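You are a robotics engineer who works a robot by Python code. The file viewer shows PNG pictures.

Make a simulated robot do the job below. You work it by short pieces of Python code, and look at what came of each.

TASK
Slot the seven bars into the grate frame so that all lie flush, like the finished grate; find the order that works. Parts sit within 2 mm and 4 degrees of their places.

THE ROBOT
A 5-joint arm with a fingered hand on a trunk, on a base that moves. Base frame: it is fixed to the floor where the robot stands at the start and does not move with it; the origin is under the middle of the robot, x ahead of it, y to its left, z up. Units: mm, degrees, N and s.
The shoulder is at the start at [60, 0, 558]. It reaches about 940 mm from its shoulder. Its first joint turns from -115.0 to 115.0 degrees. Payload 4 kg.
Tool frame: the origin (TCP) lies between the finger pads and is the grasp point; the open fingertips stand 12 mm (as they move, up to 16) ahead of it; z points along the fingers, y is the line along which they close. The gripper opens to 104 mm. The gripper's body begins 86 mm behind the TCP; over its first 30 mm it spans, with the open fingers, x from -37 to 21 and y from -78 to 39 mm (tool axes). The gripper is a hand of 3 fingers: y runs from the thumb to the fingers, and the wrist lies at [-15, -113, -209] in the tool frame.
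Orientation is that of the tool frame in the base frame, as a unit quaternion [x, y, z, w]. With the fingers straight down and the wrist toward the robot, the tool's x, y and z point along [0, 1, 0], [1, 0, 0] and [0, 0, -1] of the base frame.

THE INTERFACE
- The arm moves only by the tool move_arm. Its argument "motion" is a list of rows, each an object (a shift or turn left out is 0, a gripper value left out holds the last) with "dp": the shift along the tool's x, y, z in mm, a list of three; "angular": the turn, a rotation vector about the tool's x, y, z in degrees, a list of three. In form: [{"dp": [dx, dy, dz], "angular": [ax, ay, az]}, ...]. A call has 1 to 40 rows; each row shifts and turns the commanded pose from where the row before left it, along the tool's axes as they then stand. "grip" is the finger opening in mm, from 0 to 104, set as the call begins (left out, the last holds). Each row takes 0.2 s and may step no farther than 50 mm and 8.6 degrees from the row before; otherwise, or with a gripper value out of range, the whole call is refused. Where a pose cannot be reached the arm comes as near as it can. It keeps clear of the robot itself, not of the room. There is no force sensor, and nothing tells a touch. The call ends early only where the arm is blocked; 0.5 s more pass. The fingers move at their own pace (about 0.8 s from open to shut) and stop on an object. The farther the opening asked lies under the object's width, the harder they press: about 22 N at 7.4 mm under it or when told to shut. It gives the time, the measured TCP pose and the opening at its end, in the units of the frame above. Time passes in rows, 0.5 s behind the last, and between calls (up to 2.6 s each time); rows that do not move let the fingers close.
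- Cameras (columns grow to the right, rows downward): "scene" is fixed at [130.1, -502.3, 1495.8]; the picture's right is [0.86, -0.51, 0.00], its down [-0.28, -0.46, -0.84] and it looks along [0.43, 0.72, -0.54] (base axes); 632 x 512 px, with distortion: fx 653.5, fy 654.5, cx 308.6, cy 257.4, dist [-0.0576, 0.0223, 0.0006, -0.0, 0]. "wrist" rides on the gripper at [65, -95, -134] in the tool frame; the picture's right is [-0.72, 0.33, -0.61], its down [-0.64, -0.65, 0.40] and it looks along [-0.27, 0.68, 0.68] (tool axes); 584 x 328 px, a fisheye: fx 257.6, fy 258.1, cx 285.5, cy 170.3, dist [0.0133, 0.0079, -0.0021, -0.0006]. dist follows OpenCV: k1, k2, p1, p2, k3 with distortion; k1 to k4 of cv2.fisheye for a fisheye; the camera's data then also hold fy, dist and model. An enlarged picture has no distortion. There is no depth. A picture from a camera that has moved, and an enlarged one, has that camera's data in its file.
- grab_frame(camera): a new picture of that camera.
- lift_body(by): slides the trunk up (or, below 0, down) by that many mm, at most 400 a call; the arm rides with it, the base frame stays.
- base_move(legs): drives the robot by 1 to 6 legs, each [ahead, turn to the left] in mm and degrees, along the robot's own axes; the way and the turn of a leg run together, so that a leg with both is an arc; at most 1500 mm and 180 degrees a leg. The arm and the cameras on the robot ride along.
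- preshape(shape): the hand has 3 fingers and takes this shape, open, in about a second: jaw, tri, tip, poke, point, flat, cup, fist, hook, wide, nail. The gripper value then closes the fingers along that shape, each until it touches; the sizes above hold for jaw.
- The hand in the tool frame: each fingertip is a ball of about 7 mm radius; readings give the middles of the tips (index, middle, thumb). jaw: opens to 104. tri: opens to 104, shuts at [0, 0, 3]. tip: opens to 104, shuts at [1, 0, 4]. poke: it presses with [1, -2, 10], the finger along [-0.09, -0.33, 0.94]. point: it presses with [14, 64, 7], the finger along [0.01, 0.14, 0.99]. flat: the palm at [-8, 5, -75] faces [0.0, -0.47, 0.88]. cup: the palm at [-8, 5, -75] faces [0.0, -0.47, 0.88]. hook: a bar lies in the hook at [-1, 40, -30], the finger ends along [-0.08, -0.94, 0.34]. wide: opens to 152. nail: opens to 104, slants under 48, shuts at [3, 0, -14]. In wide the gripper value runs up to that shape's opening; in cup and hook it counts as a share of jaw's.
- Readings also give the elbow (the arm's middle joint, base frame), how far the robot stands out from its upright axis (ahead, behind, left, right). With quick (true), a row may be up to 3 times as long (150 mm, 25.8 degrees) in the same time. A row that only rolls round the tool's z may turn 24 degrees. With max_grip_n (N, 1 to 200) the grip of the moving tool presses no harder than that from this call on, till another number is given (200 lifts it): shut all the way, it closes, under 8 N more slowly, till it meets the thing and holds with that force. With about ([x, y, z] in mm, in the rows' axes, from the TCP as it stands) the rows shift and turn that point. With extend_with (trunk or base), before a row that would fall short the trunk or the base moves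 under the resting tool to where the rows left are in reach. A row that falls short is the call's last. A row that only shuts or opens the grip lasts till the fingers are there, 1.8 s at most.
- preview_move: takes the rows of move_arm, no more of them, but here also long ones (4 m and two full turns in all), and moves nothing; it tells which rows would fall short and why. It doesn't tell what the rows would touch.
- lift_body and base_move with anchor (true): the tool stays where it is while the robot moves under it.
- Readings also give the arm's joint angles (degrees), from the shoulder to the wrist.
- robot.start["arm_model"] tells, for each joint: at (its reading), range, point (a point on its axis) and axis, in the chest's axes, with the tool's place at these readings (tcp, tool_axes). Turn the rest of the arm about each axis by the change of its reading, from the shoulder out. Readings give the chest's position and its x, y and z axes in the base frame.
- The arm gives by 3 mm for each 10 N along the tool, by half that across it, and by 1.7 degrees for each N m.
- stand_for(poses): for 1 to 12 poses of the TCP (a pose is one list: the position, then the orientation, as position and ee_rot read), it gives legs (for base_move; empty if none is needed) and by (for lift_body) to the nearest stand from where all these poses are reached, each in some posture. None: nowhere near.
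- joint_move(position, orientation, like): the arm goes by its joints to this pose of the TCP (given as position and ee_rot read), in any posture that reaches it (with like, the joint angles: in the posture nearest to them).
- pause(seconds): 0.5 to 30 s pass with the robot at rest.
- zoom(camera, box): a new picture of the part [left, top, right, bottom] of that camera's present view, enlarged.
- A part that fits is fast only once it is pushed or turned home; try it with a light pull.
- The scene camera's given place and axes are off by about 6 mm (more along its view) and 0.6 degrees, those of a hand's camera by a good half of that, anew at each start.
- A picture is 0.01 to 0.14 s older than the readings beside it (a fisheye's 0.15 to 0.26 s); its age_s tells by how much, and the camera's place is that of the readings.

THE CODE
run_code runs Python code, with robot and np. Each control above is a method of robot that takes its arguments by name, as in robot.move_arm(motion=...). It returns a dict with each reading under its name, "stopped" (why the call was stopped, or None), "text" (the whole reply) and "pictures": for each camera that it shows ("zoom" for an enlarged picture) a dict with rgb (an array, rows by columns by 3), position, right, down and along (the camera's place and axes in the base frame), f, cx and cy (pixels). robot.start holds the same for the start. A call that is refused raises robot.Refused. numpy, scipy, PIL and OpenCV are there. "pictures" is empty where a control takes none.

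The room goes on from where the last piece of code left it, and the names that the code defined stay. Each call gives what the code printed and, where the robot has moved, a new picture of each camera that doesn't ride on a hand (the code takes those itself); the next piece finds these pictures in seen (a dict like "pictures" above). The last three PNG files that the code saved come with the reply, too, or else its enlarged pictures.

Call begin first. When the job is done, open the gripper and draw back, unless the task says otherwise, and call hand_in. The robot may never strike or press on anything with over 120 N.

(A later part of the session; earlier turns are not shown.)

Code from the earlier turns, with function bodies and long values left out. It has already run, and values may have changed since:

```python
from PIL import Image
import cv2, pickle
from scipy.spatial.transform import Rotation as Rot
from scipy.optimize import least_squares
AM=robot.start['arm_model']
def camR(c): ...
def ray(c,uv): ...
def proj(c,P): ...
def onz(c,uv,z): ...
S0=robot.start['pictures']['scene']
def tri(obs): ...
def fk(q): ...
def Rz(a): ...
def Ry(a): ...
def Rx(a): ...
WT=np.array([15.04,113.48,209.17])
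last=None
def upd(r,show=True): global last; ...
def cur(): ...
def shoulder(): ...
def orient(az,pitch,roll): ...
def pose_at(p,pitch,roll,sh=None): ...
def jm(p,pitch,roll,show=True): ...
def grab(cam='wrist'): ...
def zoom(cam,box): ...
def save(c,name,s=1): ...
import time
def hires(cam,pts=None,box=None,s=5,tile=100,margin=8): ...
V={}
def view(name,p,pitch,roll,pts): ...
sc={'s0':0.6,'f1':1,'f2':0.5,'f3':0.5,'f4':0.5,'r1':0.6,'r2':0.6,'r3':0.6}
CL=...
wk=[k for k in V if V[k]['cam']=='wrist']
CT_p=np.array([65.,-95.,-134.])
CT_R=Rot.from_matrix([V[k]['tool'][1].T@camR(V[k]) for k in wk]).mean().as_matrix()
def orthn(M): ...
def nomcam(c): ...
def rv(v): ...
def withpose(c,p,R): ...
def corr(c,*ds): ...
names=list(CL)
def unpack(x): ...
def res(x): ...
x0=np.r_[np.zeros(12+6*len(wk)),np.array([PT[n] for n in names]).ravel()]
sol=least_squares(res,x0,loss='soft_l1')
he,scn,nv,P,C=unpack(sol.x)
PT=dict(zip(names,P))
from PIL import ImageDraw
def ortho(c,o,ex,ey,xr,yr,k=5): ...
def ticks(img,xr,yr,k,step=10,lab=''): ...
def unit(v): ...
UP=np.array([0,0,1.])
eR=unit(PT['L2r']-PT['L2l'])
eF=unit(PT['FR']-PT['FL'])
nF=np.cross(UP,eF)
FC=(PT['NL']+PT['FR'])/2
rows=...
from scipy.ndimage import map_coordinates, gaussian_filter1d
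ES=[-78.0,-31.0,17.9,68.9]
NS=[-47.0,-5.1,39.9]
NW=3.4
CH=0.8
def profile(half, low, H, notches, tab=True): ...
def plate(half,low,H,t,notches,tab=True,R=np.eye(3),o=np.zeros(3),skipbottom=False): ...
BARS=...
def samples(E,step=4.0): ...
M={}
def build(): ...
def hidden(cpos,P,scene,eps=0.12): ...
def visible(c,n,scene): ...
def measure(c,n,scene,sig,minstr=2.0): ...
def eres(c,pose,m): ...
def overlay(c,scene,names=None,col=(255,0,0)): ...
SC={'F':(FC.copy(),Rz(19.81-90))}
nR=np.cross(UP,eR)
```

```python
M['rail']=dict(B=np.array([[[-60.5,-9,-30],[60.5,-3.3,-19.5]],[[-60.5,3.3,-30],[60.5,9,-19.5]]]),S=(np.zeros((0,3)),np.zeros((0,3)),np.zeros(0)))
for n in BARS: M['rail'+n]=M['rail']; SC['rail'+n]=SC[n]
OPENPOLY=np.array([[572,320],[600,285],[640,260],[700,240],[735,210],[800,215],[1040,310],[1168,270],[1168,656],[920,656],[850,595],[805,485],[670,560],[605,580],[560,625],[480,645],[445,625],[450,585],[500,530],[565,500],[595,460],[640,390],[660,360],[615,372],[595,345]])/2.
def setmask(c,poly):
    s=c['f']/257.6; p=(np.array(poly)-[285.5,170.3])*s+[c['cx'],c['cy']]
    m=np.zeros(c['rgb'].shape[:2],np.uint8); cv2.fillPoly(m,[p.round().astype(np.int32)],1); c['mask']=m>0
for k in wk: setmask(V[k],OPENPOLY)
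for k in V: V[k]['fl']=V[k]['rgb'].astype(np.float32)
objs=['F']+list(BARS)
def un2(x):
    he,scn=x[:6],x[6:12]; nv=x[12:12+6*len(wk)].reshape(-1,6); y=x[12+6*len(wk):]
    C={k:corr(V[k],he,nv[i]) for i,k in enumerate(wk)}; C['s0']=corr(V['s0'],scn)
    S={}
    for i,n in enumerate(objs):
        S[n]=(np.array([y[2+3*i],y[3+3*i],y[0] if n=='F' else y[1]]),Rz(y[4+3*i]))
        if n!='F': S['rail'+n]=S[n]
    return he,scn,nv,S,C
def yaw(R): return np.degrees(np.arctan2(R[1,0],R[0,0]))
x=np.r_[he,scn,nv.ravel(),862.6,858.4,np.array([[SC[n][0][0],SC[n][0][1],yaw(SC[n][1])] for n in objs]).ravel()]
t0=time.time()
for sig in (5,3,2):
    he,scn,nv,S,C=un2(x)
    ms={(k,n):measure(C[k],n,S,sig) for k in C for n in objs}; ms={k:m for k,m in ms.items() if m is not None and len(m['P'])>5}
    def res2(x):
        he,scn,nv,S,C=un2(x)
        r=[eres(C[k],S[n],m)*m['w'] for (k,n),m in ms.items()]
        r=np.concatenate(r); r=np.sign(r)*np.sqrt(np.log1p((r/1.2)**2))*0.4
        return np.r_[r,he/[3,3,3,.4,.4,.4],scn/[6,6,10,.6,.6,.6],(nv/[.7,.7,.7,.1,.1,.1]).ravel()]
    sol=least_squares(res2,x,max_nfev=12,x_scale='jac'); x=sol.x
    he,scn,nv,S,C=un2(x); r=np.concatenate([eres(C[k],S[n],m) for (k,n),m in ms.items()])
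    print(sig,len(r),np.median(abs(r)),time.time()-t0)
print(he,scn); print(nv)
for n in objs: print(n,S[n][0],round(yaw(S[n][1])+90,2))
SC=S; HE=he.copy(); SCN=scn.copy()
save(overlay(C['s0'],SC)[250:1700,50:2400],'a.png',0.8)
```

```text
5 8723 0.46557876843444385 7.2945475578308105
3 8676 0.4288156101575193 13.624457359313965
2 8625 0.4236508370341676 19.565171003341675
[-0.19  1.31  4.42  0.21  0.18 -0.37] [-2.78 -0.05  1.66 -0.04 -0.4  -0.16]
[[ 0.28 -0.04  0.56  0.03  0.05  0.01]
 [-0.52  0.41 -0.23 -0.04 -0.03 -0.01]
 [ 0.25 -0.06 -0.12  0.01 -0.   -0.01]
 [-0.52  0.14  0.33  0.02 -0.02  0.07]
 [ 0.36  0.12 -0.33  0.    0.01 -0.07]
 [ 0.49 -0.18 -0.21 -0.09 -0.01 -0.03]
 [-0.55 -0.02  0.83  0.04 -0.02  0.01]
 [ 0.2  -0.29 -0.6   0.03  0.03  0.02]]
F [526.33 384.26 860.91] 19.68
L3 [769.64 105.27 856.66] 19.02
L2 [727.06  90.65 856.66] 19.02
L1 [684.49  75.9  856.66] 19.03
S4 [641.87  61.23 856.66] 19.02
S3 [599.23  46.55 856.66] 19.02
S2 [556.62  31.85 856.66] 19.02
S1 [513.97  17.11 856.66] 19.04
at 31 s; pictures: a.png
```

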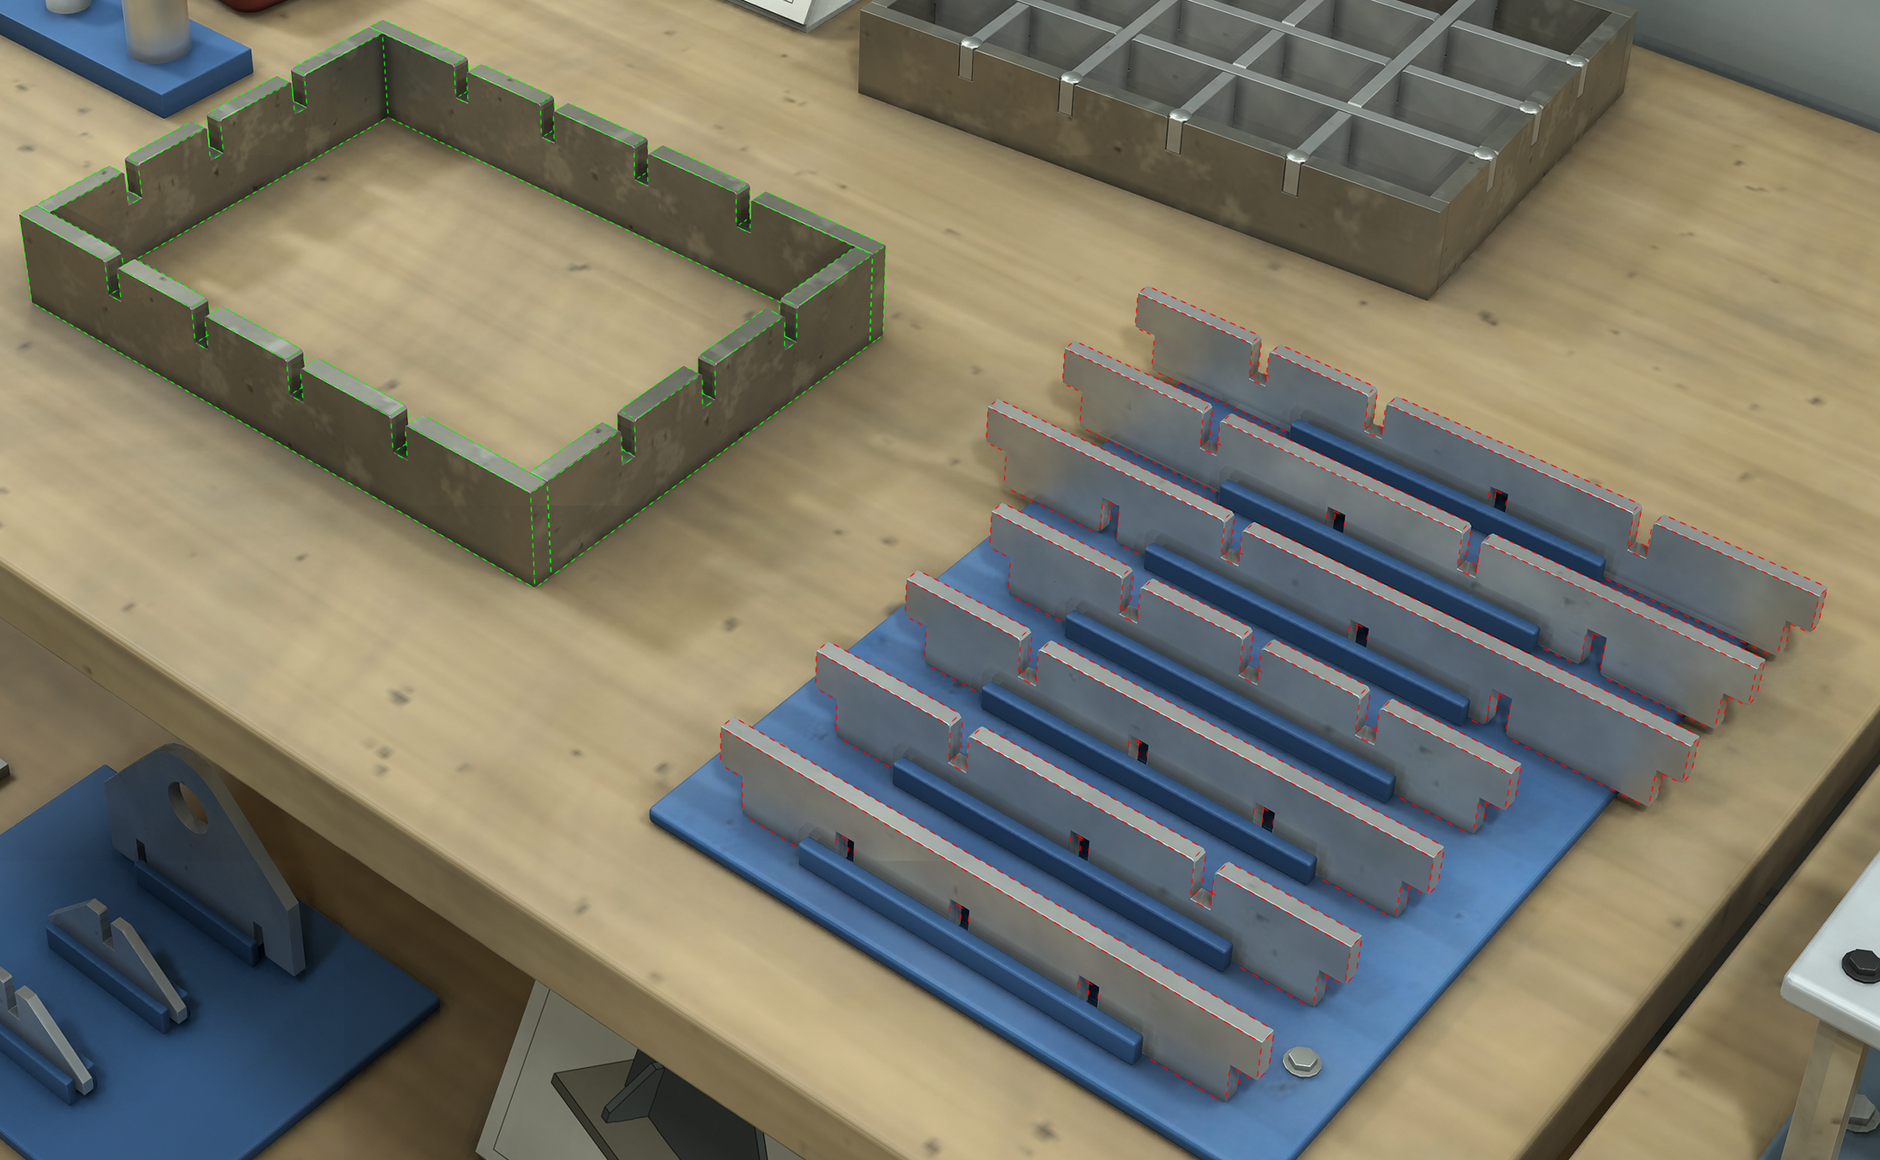

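```python
def polar(r,a,z):
    s=shoulder(); return np.array([s[0]+r*np.cos(np.radians(a)),s[1]+r*np.sin(np.radians(a)),z])
jm(polar(480,17,1300),143,0)
jm(polar(480,-20,1350),120,50)
upd(robot.pause(seconds=0.5),False); A1=grab(); A1['cam']='wrist'; A1['tool']=cur(); save(A1,'a.png',2)
jm(polar(480,50,1350),130,0)
jm(polar(480,90,1350),130,50)
upd(robot.pause(seconds=0.5),False); A2=grab(); A2['cam']='wrist'; A2['tool']=cur(); save(A2,'b.png',2)
```

```text
t 32.9 pos [516.5, 158.0, 1301.0] grip 103.8 q [2.7, -4.6, 99.0, 48.6, -0.2] base [0.3, -0.2, 17.6] chest [0.3, -0.2, 1157.4] stop None
Traceback (most recent call last):
  File "code16", line 5, in <module>
    jm(polar(480,-20,1350),120,50)
    ~~^^^^^^^^^^^^^^^^^^^^^^^^^^^^
  File "code6", line 4, in jm
    return upd(robot.joint_move(position=[float(x) for x in p],orientation=Rot.from_matrix(R).as_quat().tolist()),show)
               ~~~~~~~~~~~~~~~~^^^^^^^^^^^^^^^^^^^^^^^^^^^^^^^^^^^^^^^^^^^^^^^^^^^^^^^^^^^^^^^^^^^^^^^^^^^^^^^^^^
Refused: it found no way there; nothing moved
at 33 s; pictures: scene
```

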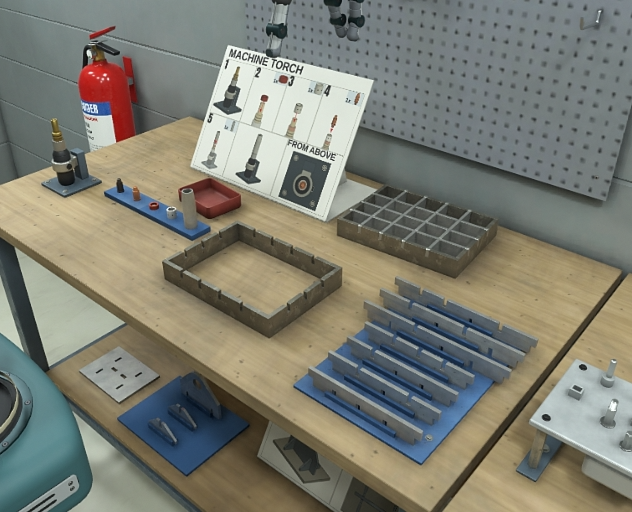

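```python
LA=np.linalg.norm(np.array(AM['point'][3])-AM['point'][1]); LB=np.linalg.norm(np.array(AM['point'][5])-AM['point'][3])
def heading(): a=last['chest axes'][0]; return np.degrees(np.arctan2(a[1],a[0]))
def wrap(a): return (a+180)%360-180
def ik(p,pitch,roll,sh=None,hd=None):
    sh=shoulder() if sh is None else sh; hd=heading() if hd is None else hd
    R,az=pose_at(p,pitch,roll,sh); w=np.array(p)-R@WT-sh
    r=w[0]*np.cos(np.radians(az))+w[1]*np.sin(np.radians(az)); d=np.hypot(r,w[2])
    c=(d*d-LA*LA-LB*LB)/(2*LA*LB); q3=np.degrees(np.arccos(np.clip(c,-1,1)))
    q2=np.degrees(np.arctan2(r,w[2])-np.arctan2(LB*np.sin(np.radians(q3)),LA+LB*np.cos(np.radians(q3))))
    q=np.array([wrap(hd-az),q2,q3,pitch-q2-q3,roll])
    ok=abs(q[0])<111 and -17<q2<154 and 3<q3<146 and abs(q[3])<114 and abs(roll)<171.5
    return q,ok
print(LA,LB,ik(polar(480,17,1300),143,0),ik(polar(480,-20,1350),120,50),ik(polar(560,-20,1200),140,50))
def snap():
    upd(robot.pause(seconds=0.5),False); A=grab(); A['cam']='wrist'; A['tool']=cur(); return A
jm(polar(520,-15,1200),150,60)
A1=snap(); save(A1,'a.png',2)
jm(polar(500,17,1250),150,0)
jm(polar(500,60,1300),150,0)
jm(polar(480,100,1300),150,0)
A2=snap(); save(A2,'b.png',2)
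jm(polar(480,125,1300),160,-90)
A3=snap(); save(A3,'c.png',2)
```

```text
341.45028920766777 356.54703757007997 (array([ 2.57,  1.66, 86.66, 54.68,  0.  ]), True) (array([ 42.16, -12.85, 104.94,  27.91,  50.  ]), True) (array([41.53, 12.65, 94.17, 33.19, 50.  ]), True)
t 34.7 pos [560.5, -116.1, 1199.2] grip 103.8 q [36.9, 3.7, 106.7, 39.5, 59.9] base [0.3, -0.2, 17.6] chest [0.6, -0.3, 1157.4] stop None
t 36.9 pos [537.2, 162.0, 1248.6] grip 103.8 q [2.8, 3.4, 96.3, 50.2, -0.4] base [0.3, -0.2, 17.6] chest [0.6, -0.3, 1157.4] stop None
t 39.0 pos [307.9, 451.3, 1299.2] grip 103.8 q [-40.3, 3.5, 88.2, 58.5, -0.1] base [0.3, -0.2, 17.6] chest [0.5, -0.1, 1157.4] stop None
t 41.0 pos [-24.5, 490.5, 1298.7] grip 103.8 q [-80.2, -0.2, 92.4, 57.8, 0.2] base [0.3, -0.2, 17.6] chest [0.5, -0.1, 1157.4] stop None
Traceback (most recent call last):
  File "code17", line 23, in <module>
    jm(polar(480,125,1300),160,-90)
    ~~^^^^^^^^^^^^^^^^^^^^^^^^^^^^^
  File "code6", line 4, in jm
    return upd(robot.joint_move(position=[float(x) for x in p],orientation=Rot.from_matrix(R).as_quat().tolist()),show)
               ~~~~~~~~~~~~~~~~^^^^^^^^^^^^^^^^^^^^^^^^^^^^^^^^^^^^^^^^^^^^^^^^^^^^^^^^^^^^^^^^^^^^^^^^^^^^^^^^^^
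Refused: it found no way there; nothing moved
at 41 s; pictures: scene, a.png, b.png
```

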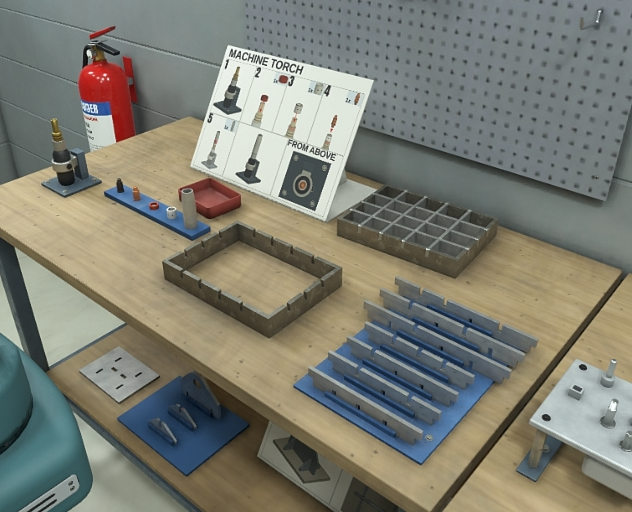

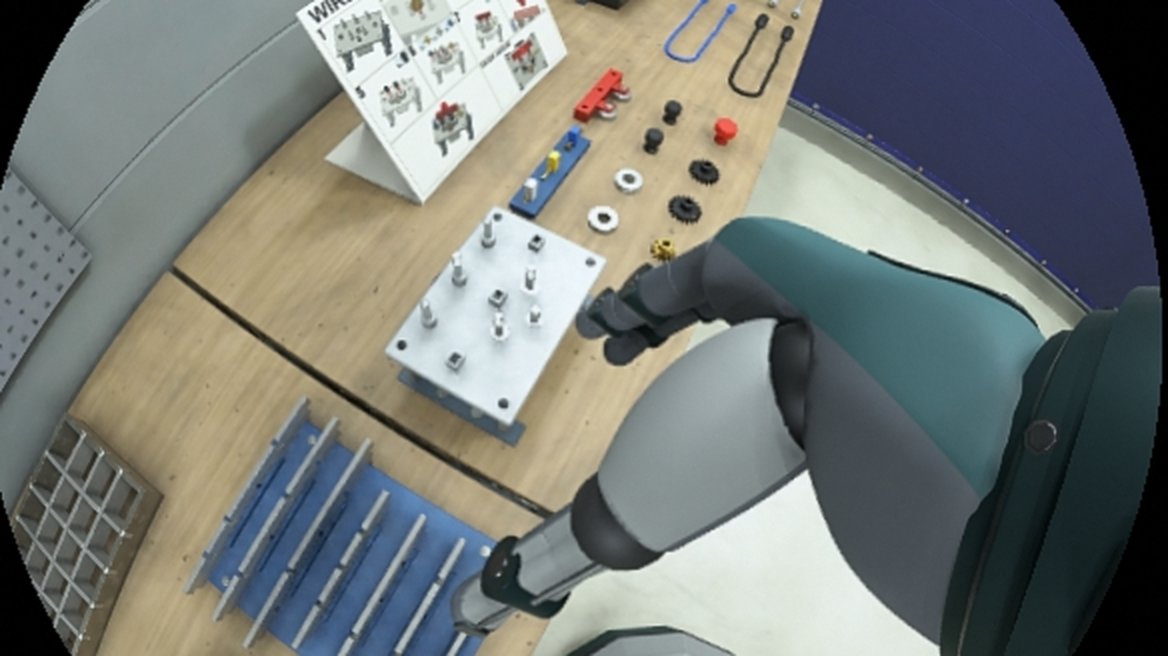

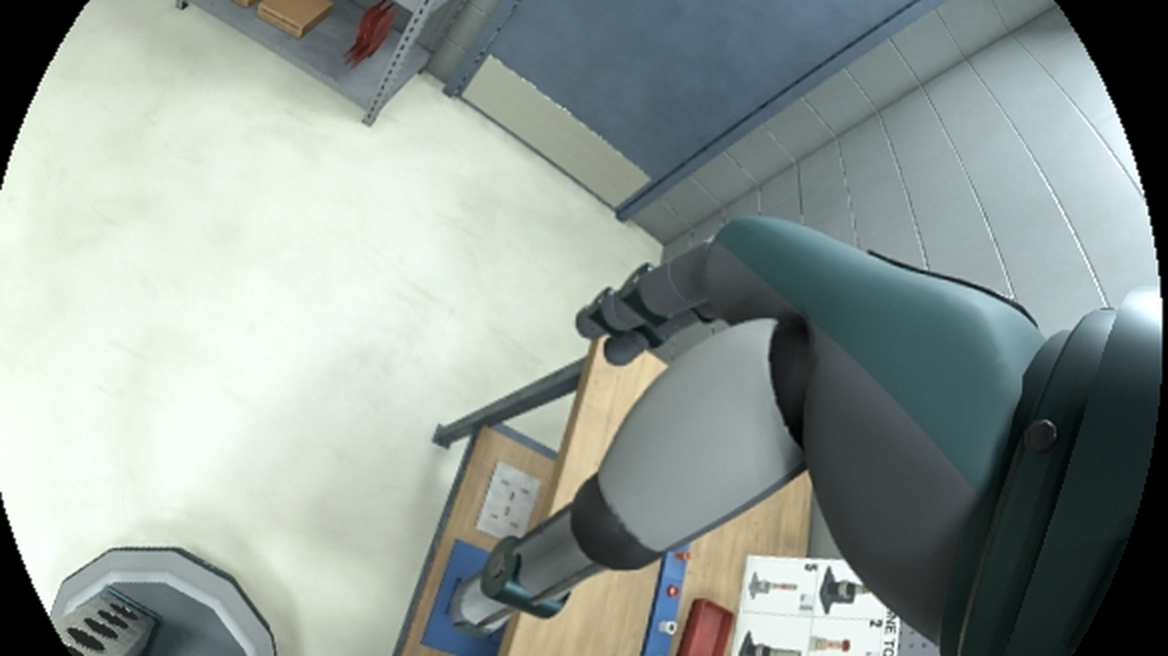

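```python
TA=19.0
def uv_(P): P=np.array(P,float).reshape(-1,3); return (P@Rz(TA))[:,:2].round(0)
c1=corr(A1,HE); c2=corr(A2,HE); ZT=820.9
print('door/shelf',uv_(onz(c2,np.array([[620,220],[448,95],[368,122],[180,8],[665,245],[440,440]])/2,0)))
print('curtain',uv_(onz(c1,np.array([[785,120],[930,210],[1050,310]])/2,0)))
print('edge left',uv_(onz(c2,np.array([[590,345],[560,470],[505,650]])/2,ZT-3)))
print('edge right',uv_(onz(c1,np.array([[820,10],[770,150],[748,210],[548,625],[535,650]])/2,ZT-3)))
cs=corr(S0|{'cam':'scene'},SCN)
print('edge scene',uv_(onz(cs,[[0,226],[215,365],[440,508]],ZT)),uv_(onz(cs,[[0,238],[215,378],[420,508]],ZT-35)))
for zb in(200,300,400): print('base',zb,uv_(onz(c2,np.array([[60,590],[110,548],[175,547],[230,575],[275,635]])/2,zb)).tolist())
for n in objs: print(n,uv_(SC[n][0]))
print(ik(polar(480,125,1300),160,-90))
try:
    jm(polar(500,120,1250),170,0); A3=snap(); save(A3,'a.png',2)
    jm(polar(500,120,1250),170,-60); A4=snap(); save(A4,'b.png',2)
except robot.Refused as e: print(e)
```

```text
door/shelf [[  832.  2151.]
 [ -115.  2151.]
 [ -285.  1767.]
 [-1240.  1754.]
 [ 1109.  2215.]
 [  463.   869.]]
curtain [[  310. -2354.]
 [ -508. -2335.]
 [-1394. -2274.]]
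edge left [[406. 865.]
 [417. 648.]
 [415. 380.]]
edge right [[  422. -1701.]
 [  421.  -988.]
 [  418.  -827.]
 [  421.  -208.]
 [  420.  -178.]]
edge scene [[ 425.  739.]
 [ 430.   81.]
 [ 434. -313.]] [[ 423.  755.]
 [ 435.   89.]
 [ 442. -283.]]
base 200 [[-269.0, 64.0], [-199.0, 209.0], [-66.0, 285.0], [69.0, 287.0], [209.0, 203.0]]
base 300 [[-242.0, 92.0], [-178.0, 225.0], [-56.0, 295.0], [68.0, 297.0], [197.0, 220.0]]
base 400 [[-216.0, 120.0], [-157.0, 241.0], [-46.0, 305.0], [67.0, 307.0], [185.0, 236.0]]
F [[623. 192.]]
L3 [[ 762. -151.]]
L2 [[ 717. -151.]]
L1 [[ 672. -151.]]
S4 [[ 627. -151.]]
S3 [[ 582. -151.]]
S2 [[ 537. -151.]]
S1 [[ 492. -151.]]
(array([-111.43,    9.65,   75.15,   75.19,  -90.  ]), np.False_)
t 42.9 pos [-191.1, 451.2, 1249.7] grip 103.8 q [-100.4, 17.5, 75.7, 77.0, 0.1] base [0.3, -0.2, 17.6] chest [0.4, -0.1, 1157.4] stop None
it found no way there; nothing moved
at 43 s; pictures: scene, a.png
```

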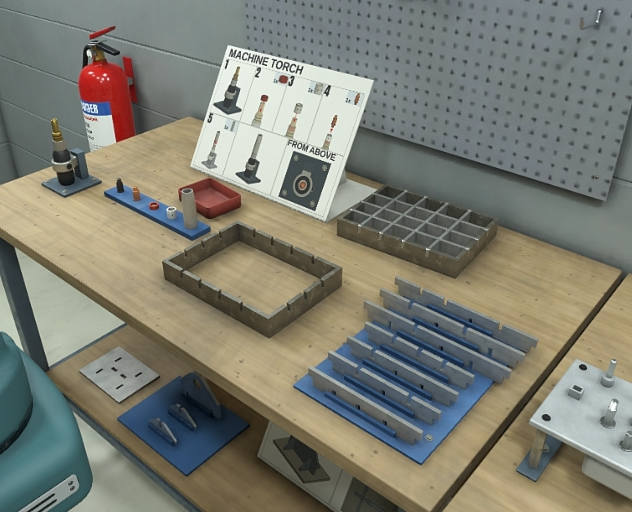

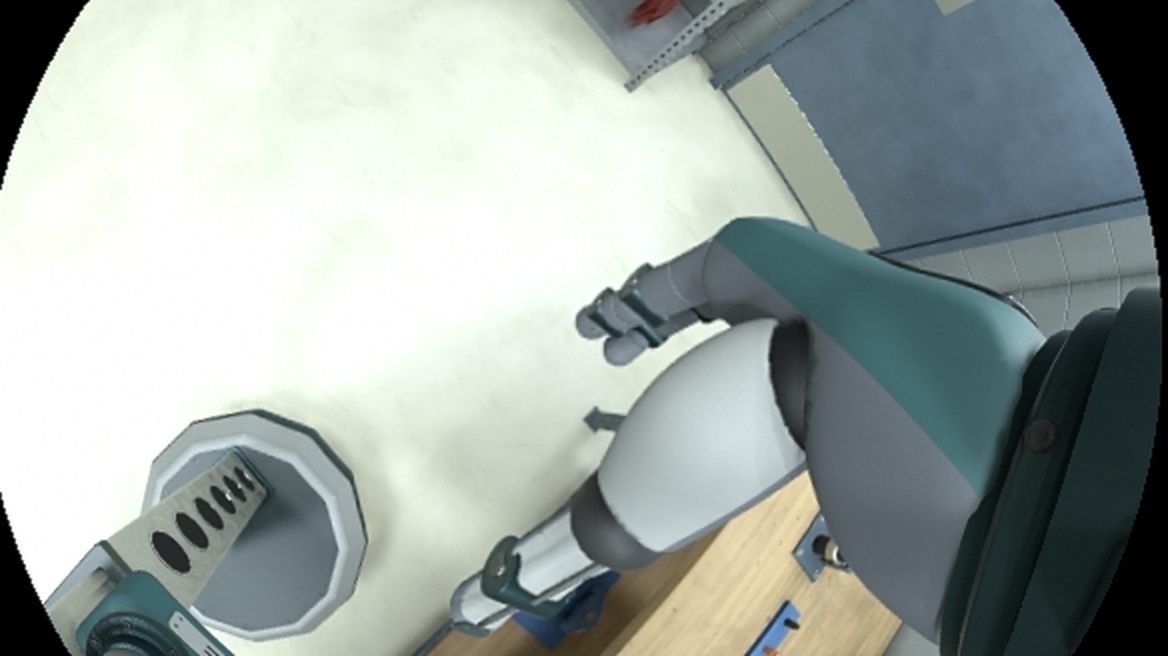

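```python
jm(polar(500,85,1280),160,0,False); jm(polar(500,50,1280),150,0,False)
jm([520,380,1150],143,0)
jm([520,380,960],143,0)
r=upd(robot.move_arm(motion=[{'dp':[0,0,0]}]*5,grip=6)); print(r['text'])
upd(robot.pause(seconds=0.5))
H0=hires('wrist',s=4,tile=120); save(H0,'a.png',0.6)
Z=zoom('scene',[170,100,330,290]); save(Z,'b.png',1.5)
```

```text
t 48.3 pos [520.4, 379.5, 1150.1] grip 103.8 q [-18.8, 17.2, 97.0, 29.1, -0.1] base [0.3, -0.2, 17.6] chest [0.7, -0.2, 1157.4] stop None
t 49.5 pos [520.6, 381.0, 959.2] grip 103.8 q [-18.7, 33.8, 106.8, 2.4, -0.1] base [0.3, -0.2, 17.6] chest [0.4, -0.3, 1157.4] stop None
t 52.2 pos [520.9, 381.2, 959.6] grip 4.4 q [-18.7, 33.8, 106.8, 2.4, -0.1] base [0.3, -0.2, 17.6] chest [0.6, -0.2, 1157.4] stop None
clock: 52.2
position: [520.9, 381.2, 959.6]
ee_rot: [0.449, 0.894, 0.0, 0.002]
grip_width: 4.4
shape: jaw
fingertips: [[6.4, 9.0, 4.2], [-11.2, 10.0, 4.6], [0.7, -11.6, 2.8]]
joint angles: [-18.7, 33.8, 0.0, 106.8, 0.0, 2.4, -0.1]
elbow: [233.8, 149.9, 1417.6]
joints allow a turn about the tool's z of: [0.0, 0.0]
trunk travel left (down, up): [-671.0, 319.0]
robot x, y, heading: [0.3, -0.2, 17.6]
stands out: [665.0, 286.0, 326.0, 326.0]
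chest position: [0.6, -0.2, 1157.4]
chest axes: [[0.9522, 0.3054, 0.0], [-0.3054, 0.9522, -0.0001], [0.0, 0.0001, 1.0]]
t 52.8 pos [520.9, 381.1, 959.6] grip 4.6 q [-18.7, 33.8, 106.8, 2.4, -0.1] base [0.3, -0.2, 17.6] chest [0.6, -0.2, 1157.4] stop None
at 53 s; pictures: scene, a.png, b.png
```

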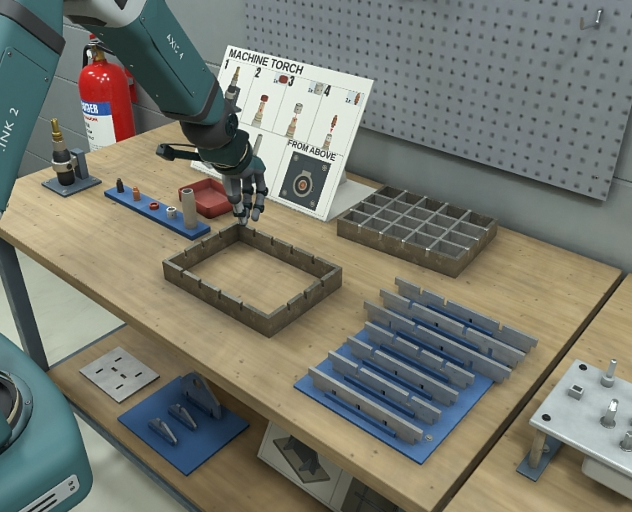

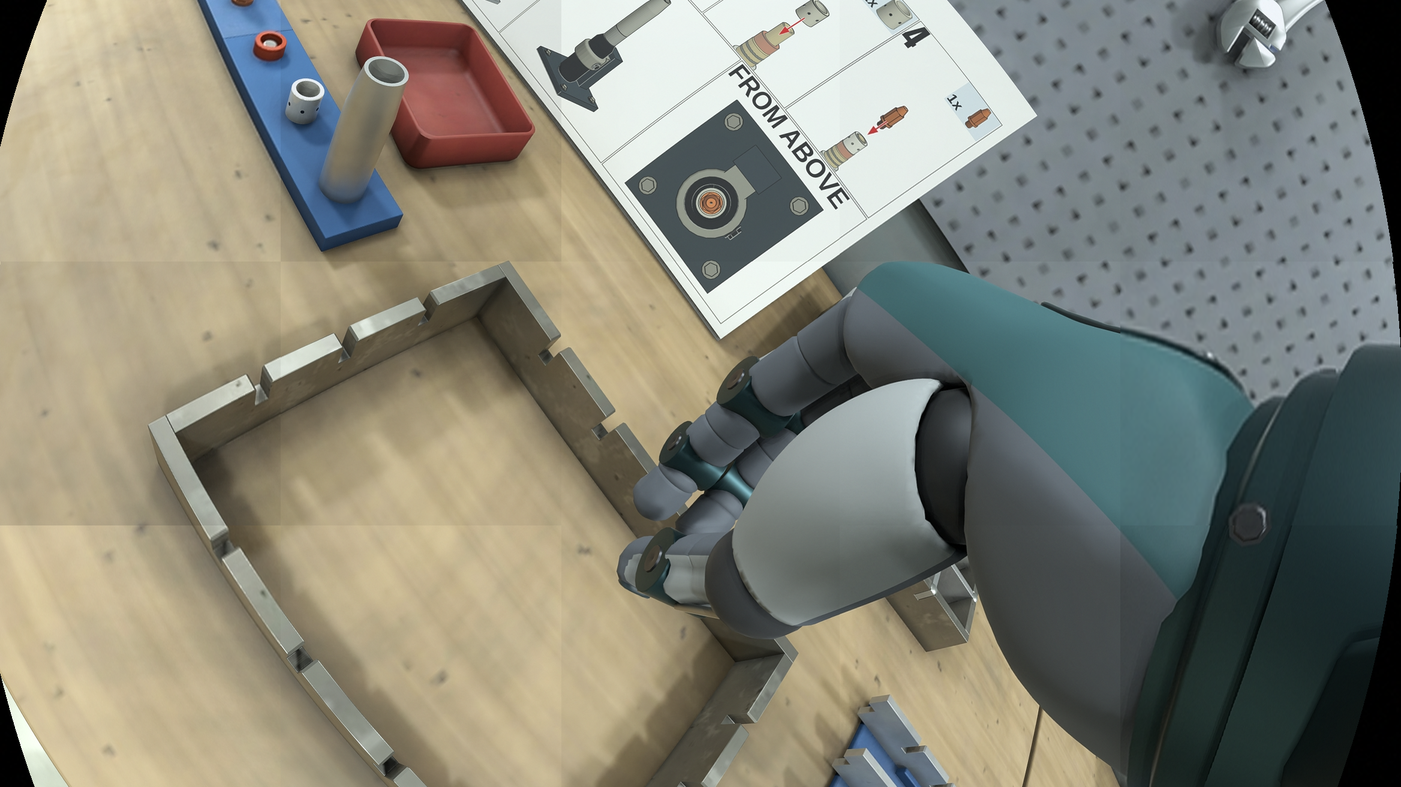

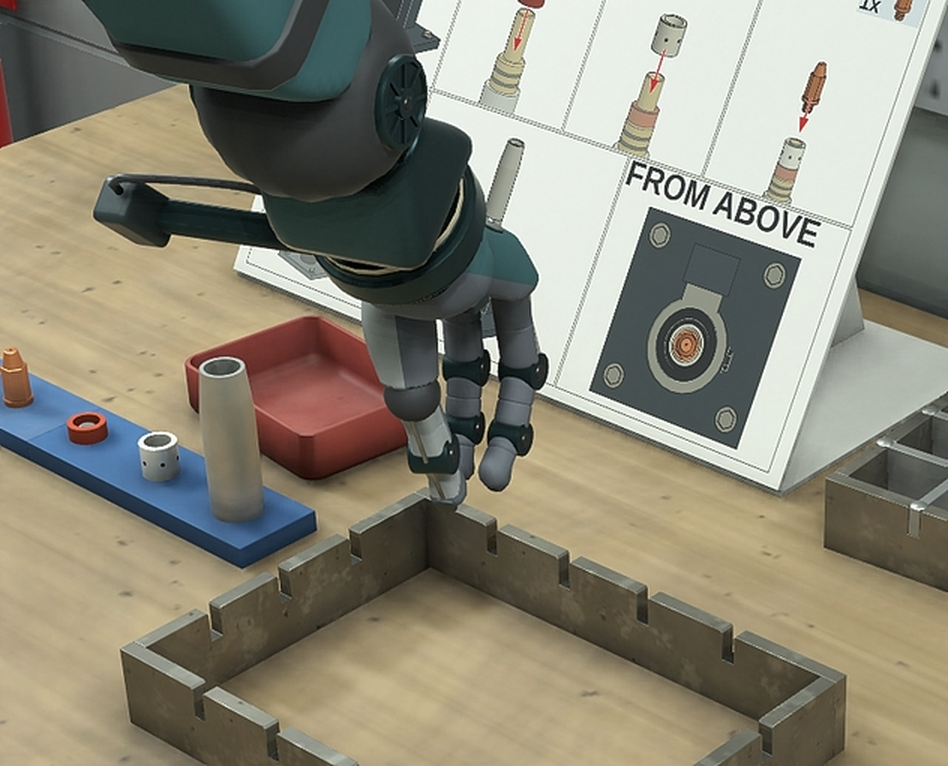

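```python
SHUTPOLY=np.array([(612,560),(632,532),(628,490),(657,438),(712,398),(717,363),(800,322),(870,256),(960,260),(1240,368),(1401,338),(1401,787),(1118,787),(997,672),(963,572),(802,634),(770,644),(698,622),(622,597)])/2.4
def rob(r,s=1.2): return np.sign(r)*np.sqrt(np.log1p((r/s)**2))*0.4
def padd(pose,d):  # local perturbation
    return (pose[0]+pose[1]@d[:3],pose[1]@rv(d[3:]))
def fitcam(c0,scene,names,sigs=(14,8,4,2),prior=(2,2,2,.4,.4,.4)):
    d=np.zeros(6); p0=(c0['position'],camR(c0))
    if 'fl' not in c0: c0['fl']=c0['rgb'].astype(np.float32)
    for sig in sigs:
        c=withpose(c0,*padd(p0,d)); ms={n:measure(c,n,scene,sig) for n in names}; ms={n:m for n,m in ms.items() if m is not None and len(m['P'])}
        def f(d):
            c=withpose(c0,*padd(p0,d))
            return np.r_[rob(np.concatenate([eres(c,scene[n],m)*m['w'] for n,m in ms.items()]),max(1.2,sig/2.5)),d/prior]
        d=least_squares(f,d,max_nfev=15,x_scale=[1,1,1,.3,.3,.3]).x
    c=withpose(c0,*padd(p0,d)); r=np.concatenate([eres(c,scene[n],m) for n,m in ms.items()])
    c['fit']=(len(r),sum(m['nvis'] for m in ms.values()),round(float(np.median(abs(r))),2),round(float((abs(r)<1.5).mean()),2)); c['d']=d
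    return c
def fitobj(cs,scene,n,sigs=(14,8,4,2),prior=(3,3,3,4,3,3)):
    p0=scene[n]; d=np.zeros(6); scene=dict(scene)
    for sig in sigs:
        scene[n]=padd(p0,d); ms=[(c,measure(c,n,scene,sig)) for c in cs]; ms=[(c,m) for c,m in ms if m is not None and len(m['P'])]
        def f(d):
            ps=padd(p0,d)
            return np.r_[rob(np.concatenate([eres(c,ps,m)*m['w'] for c,m in ms]),max(1.2,sig/2.5)),d/prior]
        sol=least_squares(f,d,max_nfev=15,x_scale=[1,1,1,1,.3,.3]); d=sol.x
    ps=padd(p0,d); r=np.concatenate([eres(c,ps,m) for c,m in ms])
    sd=np.sqrt(np.diag(np.linalg.inv(sol.jac.T@sol.jac)))
    return ps,(len(r),sum(m['nvis'] for c,m in ms),round(float(np.median(abs(r))),2),round(float((abs(r)<1.5).mean()),2),sd.round(2).tolist())
def boxpts(n,scene=None):
    o,R=(scene or SC)[n]; return M[n]['E'].reshape(-1,3)@R.T+o
def toolfromcam(c):
    # tool pose from a fitted camera pose
    Rc=CT_R@rv(HE[3:]); pc=CT_p+CT_R@HE[:3]
    R=camR(c)@Rc.T; return c['position']-R@pc,R
def lookF(poly=SHUTPOLY,names=('F',),pts=None,s=5,tile=110):
    c=hires('wrist',boxpts('F') if pts is None else pts,s=s,tile=tile); setmask(c,poly)
    return fitcam(corr(c,HE),SC,names)
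def rep(c,ref):
    p,R=toolfromcam(c); pr,Rr=c['tool']
    print('vision',ref[1].T@(p-ref[0]),Rot.from_matrix(ref[1].T@R).as_rotvec(degrees=True),'reading',ref[1].T@(pr-ref[0]),Rot.from_matrix(ref[1].T@Rr).as_rotvec(degrees=True),c['fit'])
ref=(np.array([520,380,960.]),pose_at([520,380,960],143,0)[0])
c=lookF(); rep(c,ref); V['g0']=c
for dp in ([0,0.5,0],[0,0.5,0],[0,-0.5,0],[0,-0.5,0],[0.5,0,0],[0.5,0,0],[-0.5,0,0],[-0.5,0,0]):
    upd(robot.move_arm(motion=[{'dp':dp}]),False); upd(robot.pause(seconds=0.5),False)
    c=lookF(); print(dp,end=' '); rep(c,ref)
save(overlay(c,SC,['F']),'a.png',0.8)
```

```text
vision [ 0.25  0.61 -0.49] [-0.04 -0.09  0.05] reading [0.35 1.38 0.4 ] [-0.1  -0.2  -0.08] (536, 560, 0.55, 0.89)
[0, 0.5, 0] vision [ 0.3   0.61 -0.55] [-0.03 -0.1   0.06] reading [0.43 1.44 0.4 ] [-0.1  -0.2  -0.08] (537, 560, 0.55, 0.89)
[0, 0.5, 0] vision [ 0.25  0.62 -0.5 ] [-0.03 -0.09  0.06] reading [0.35 1.38 0.4 ] [-0.15 -0.05 -0.08] (536, 560, 0.55, 0.89)
[0, -0.5, 0] vision [ 0.27  0.59 -0.47] [-0.03 -0.09  0.06] reading [0.35 1.38 0.4 ] [-0.1  -0.2  -0.08] (536, 560, 0.55, 0.89)
[0, -0.5, 0] vision [ 0.27  0.63 -0.49] [-0.03 -0.1   0.06] reading [0.35 1.38 0.4 ] [-0.1  -0.2  -0.08] (537, 560, 0.55, 0.9)
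[0.5, 0, 0] vision [ 1.29  0.34 -0.32] [-0.02 -0.    0.01] reading [ 0.82 -0.26 -0.5 ] [-0.15 -0.05 -0.08] (537, 560, 0.55, 0.9)
[0.5, 0, 0] vision [ 1.3   0.34 -0.31] [-0.03 -0.    0.01] reading [ 0.82 -0.26 -0.5 ] [-0.15 -0.05 -0.08] (533, 560, 0.56, 0.9)
[-0.5, 0, 0] vision [ 1.29  0.34 -0.32] [-0.03 -0.    0.01] reading [ 0.82 -0.26 -0.5 ] [-0.15 -0.05 -0.08] (538, 560, 0.58, 0.89)
[-0.5, 0, 0] vision [ 0.14 -0.13 -0.15] [-0.05 -0.05  0.04] reading [-1.42  0.07  0.4 ] [-0.1  -0.2  -0.08] (538, 561, 0.54, 0.9)
at 59 s; pictures: scene, a.png
```

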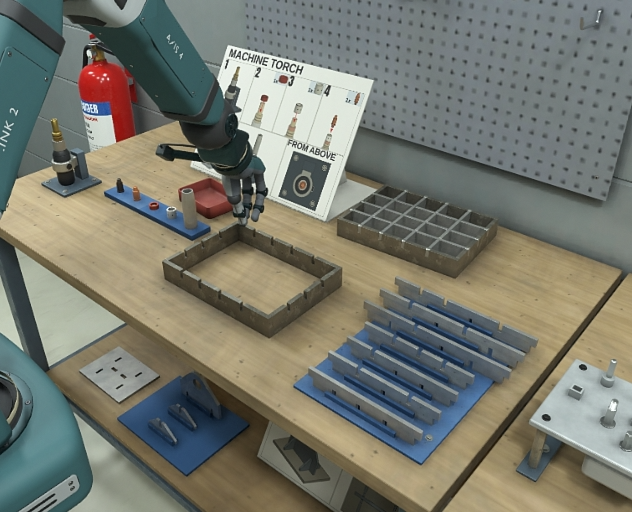

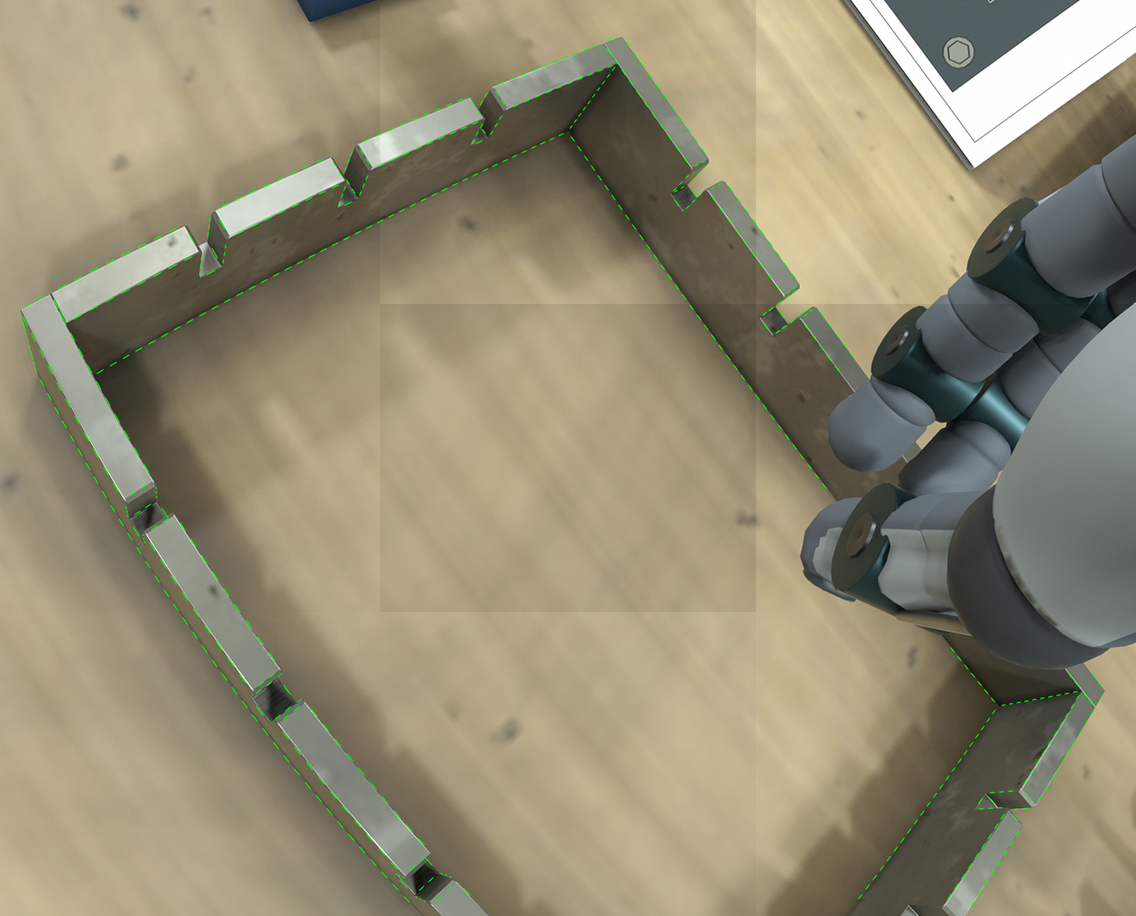

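```python
tot=np.zeros(3)
for dp in ([0,0,0],[0,0.4,0],[0,0.4,0],[0.4,-0.4,0],[0.4,-0.4,0],[-0.4,0,0],[-0.4,0,0],[-0.4,-0.4,0]):
    tot+=dp
    upd(robot.move_arm(motion=[{'dp':[dp[0],dp[1],-4]},{'dp':[0,0,0]},{'dp':[0,0,4]}]),False); upd(robot.pause(seconds=0.5),False)
    c=lookF(s=4,tile=140); print(tot,end=' '); rep(c,ref)
```

```text
[0. 0. 0.] vision [ 0.58  0.2  -0.18] [-0.03 -0.05  0.04] reading [-0.1 -0.2  0.3] [-0.15 -0.05 -0.08] (527, 559, 0.48, 0.93)
[0.  0.4 0. ] vision [-0.32 -0.18  0.74] [-0.01 -0.1   0.06] reading [ 0.42 -0.56  0.7 ] [-0.05 -0.1  -0.03] (527, 560, 0.47, 0.93)
[0.  0.8 0. ] vision [0.12 0.07 0.98] [-0.05 -0.06  0.04] reading [ 0.48 -0.14  1.5 ] [-0.05 -0.1  -0.03] (524, 559, 0.48, 0.92)
[0.4 0.4 0. ] vision [0.67 0.45 1.39] [-0.06 -0.02  0.03] reading [0.12 0.34 2.  ] [-0.1   0.05 -0.03] (524, 556, 0.48, 0.93)
[0.8 0.  0. ] vision [1.12 0.53 0.55] [-0.06 -0.02  0.02] reading [ 1.34 -0.13  1.2 ] [-0.1   0.05 -0.03] (523, 555, 0.48, 0.93)
[0.4 0.  0. ] vision [ 1.23 -0.23  0.31] [-0.05 -0.    0.01] reading [ 1.2  -0.11  0.1 ] [-0.1   0.05 -0.03] (525, 558, 0.49, 0.92)
[0. 0. 0.] vision [0.62 0.31 0.11] [-0.05 -0.03  0.03] reading [0.48 0.36 0.3 ] [-0.1   0.05 -0.03] (525, 557, 0.49, 0.92)
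[-0.4 -0.4  0. ] vision [-0.09 -0.39  0.05] [-0.01 -0.08  0.06] reading [-0.1 -0.7  0.1] [-0.05 -0.1  -0.03] (524, 559, 0.5, 0.93)
at 71 s; pictures: scene, 363_zoom.png, 364_zoom.png, 365_zoom.png
```

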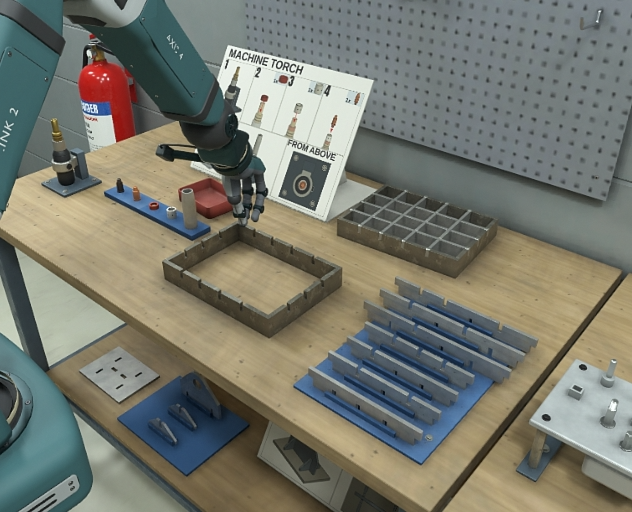

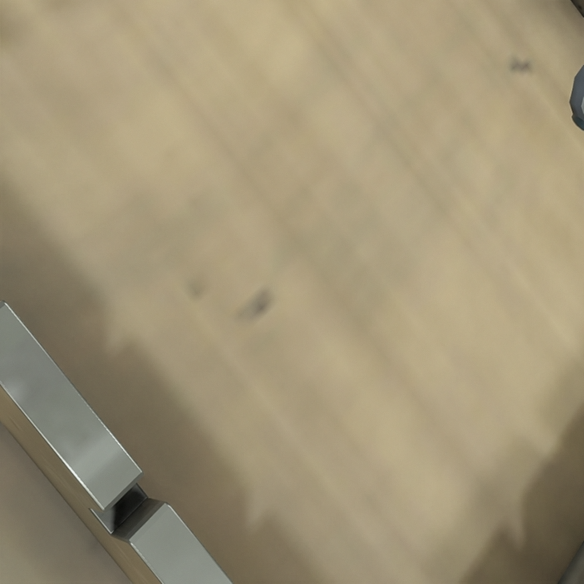

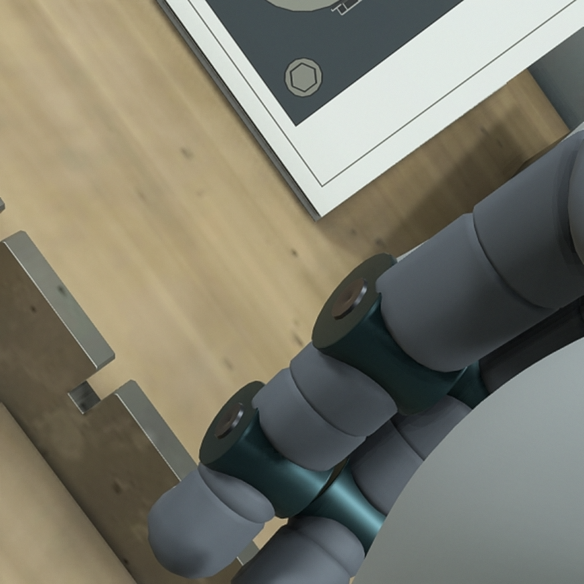

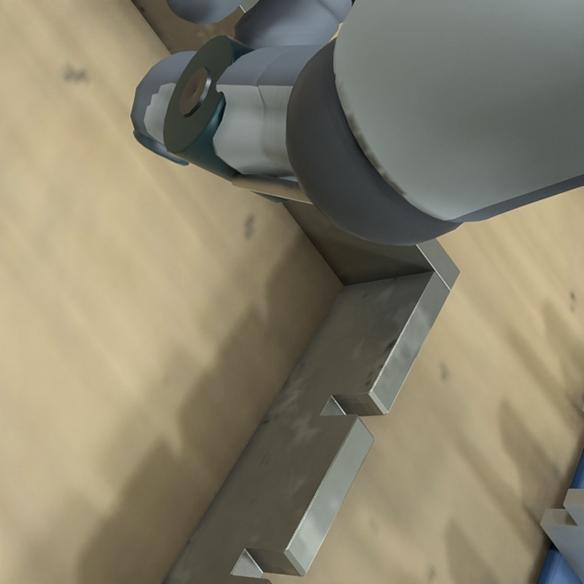

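```python
def drawtips(c,img,tool=None,r=7):
    p,R=tool or toolfromcam(c)
    for t in last['fingertips']:
        P=p+R@np.array(t); d=unit(P-c['position']); a=unit(np.cross(d,[0.1,0.2,1])); b=np.cross(d,a)
        th=np.linspace(0,2*np.pi,40); uv=proj(c,P+r*(np.outer(np.cos(th),a)+np.outer(np.sin(th),b)))
        cv2.polylines(img,[(uv*16).round().astype(np.int32)],True,(255,255,0),1,cv2.LINE_AA,4)
    return img
c=lookF(); tl=toolfromcam(c)
cw=corr(hires('wrist',box=[240,170,330,260],s=8,tile=90),HE,c['d'])
cs=corr(hires('scene',box=[225,185,280,235],s=12,tile=90),SCN)
a=drawtips(cw,cw['rgb'].copy(),tl); b=drawtips(cs,cs['rgb'].copy(),tl)
save(np.hstack([a[:600],b[:600]]),'a.png')
print(last['fingertips'])
o,R=SC['S3']
save(np.vstack([ticks(ortho(C[k],o+R@[0,0,-22],R[:,0],R[:,1],(-70,70),(-15,15),8),(-70,70),(-15,15),8,5,k) for k in('r1','r2','r3','s0')]),'b.png')
```

```text
[[5.9, 9.6, 3.7], [-11.2, 10.0, 4.6], [0.7, -11.6, 2.8]]
at 71 s; pictures: a.png, b.png
```

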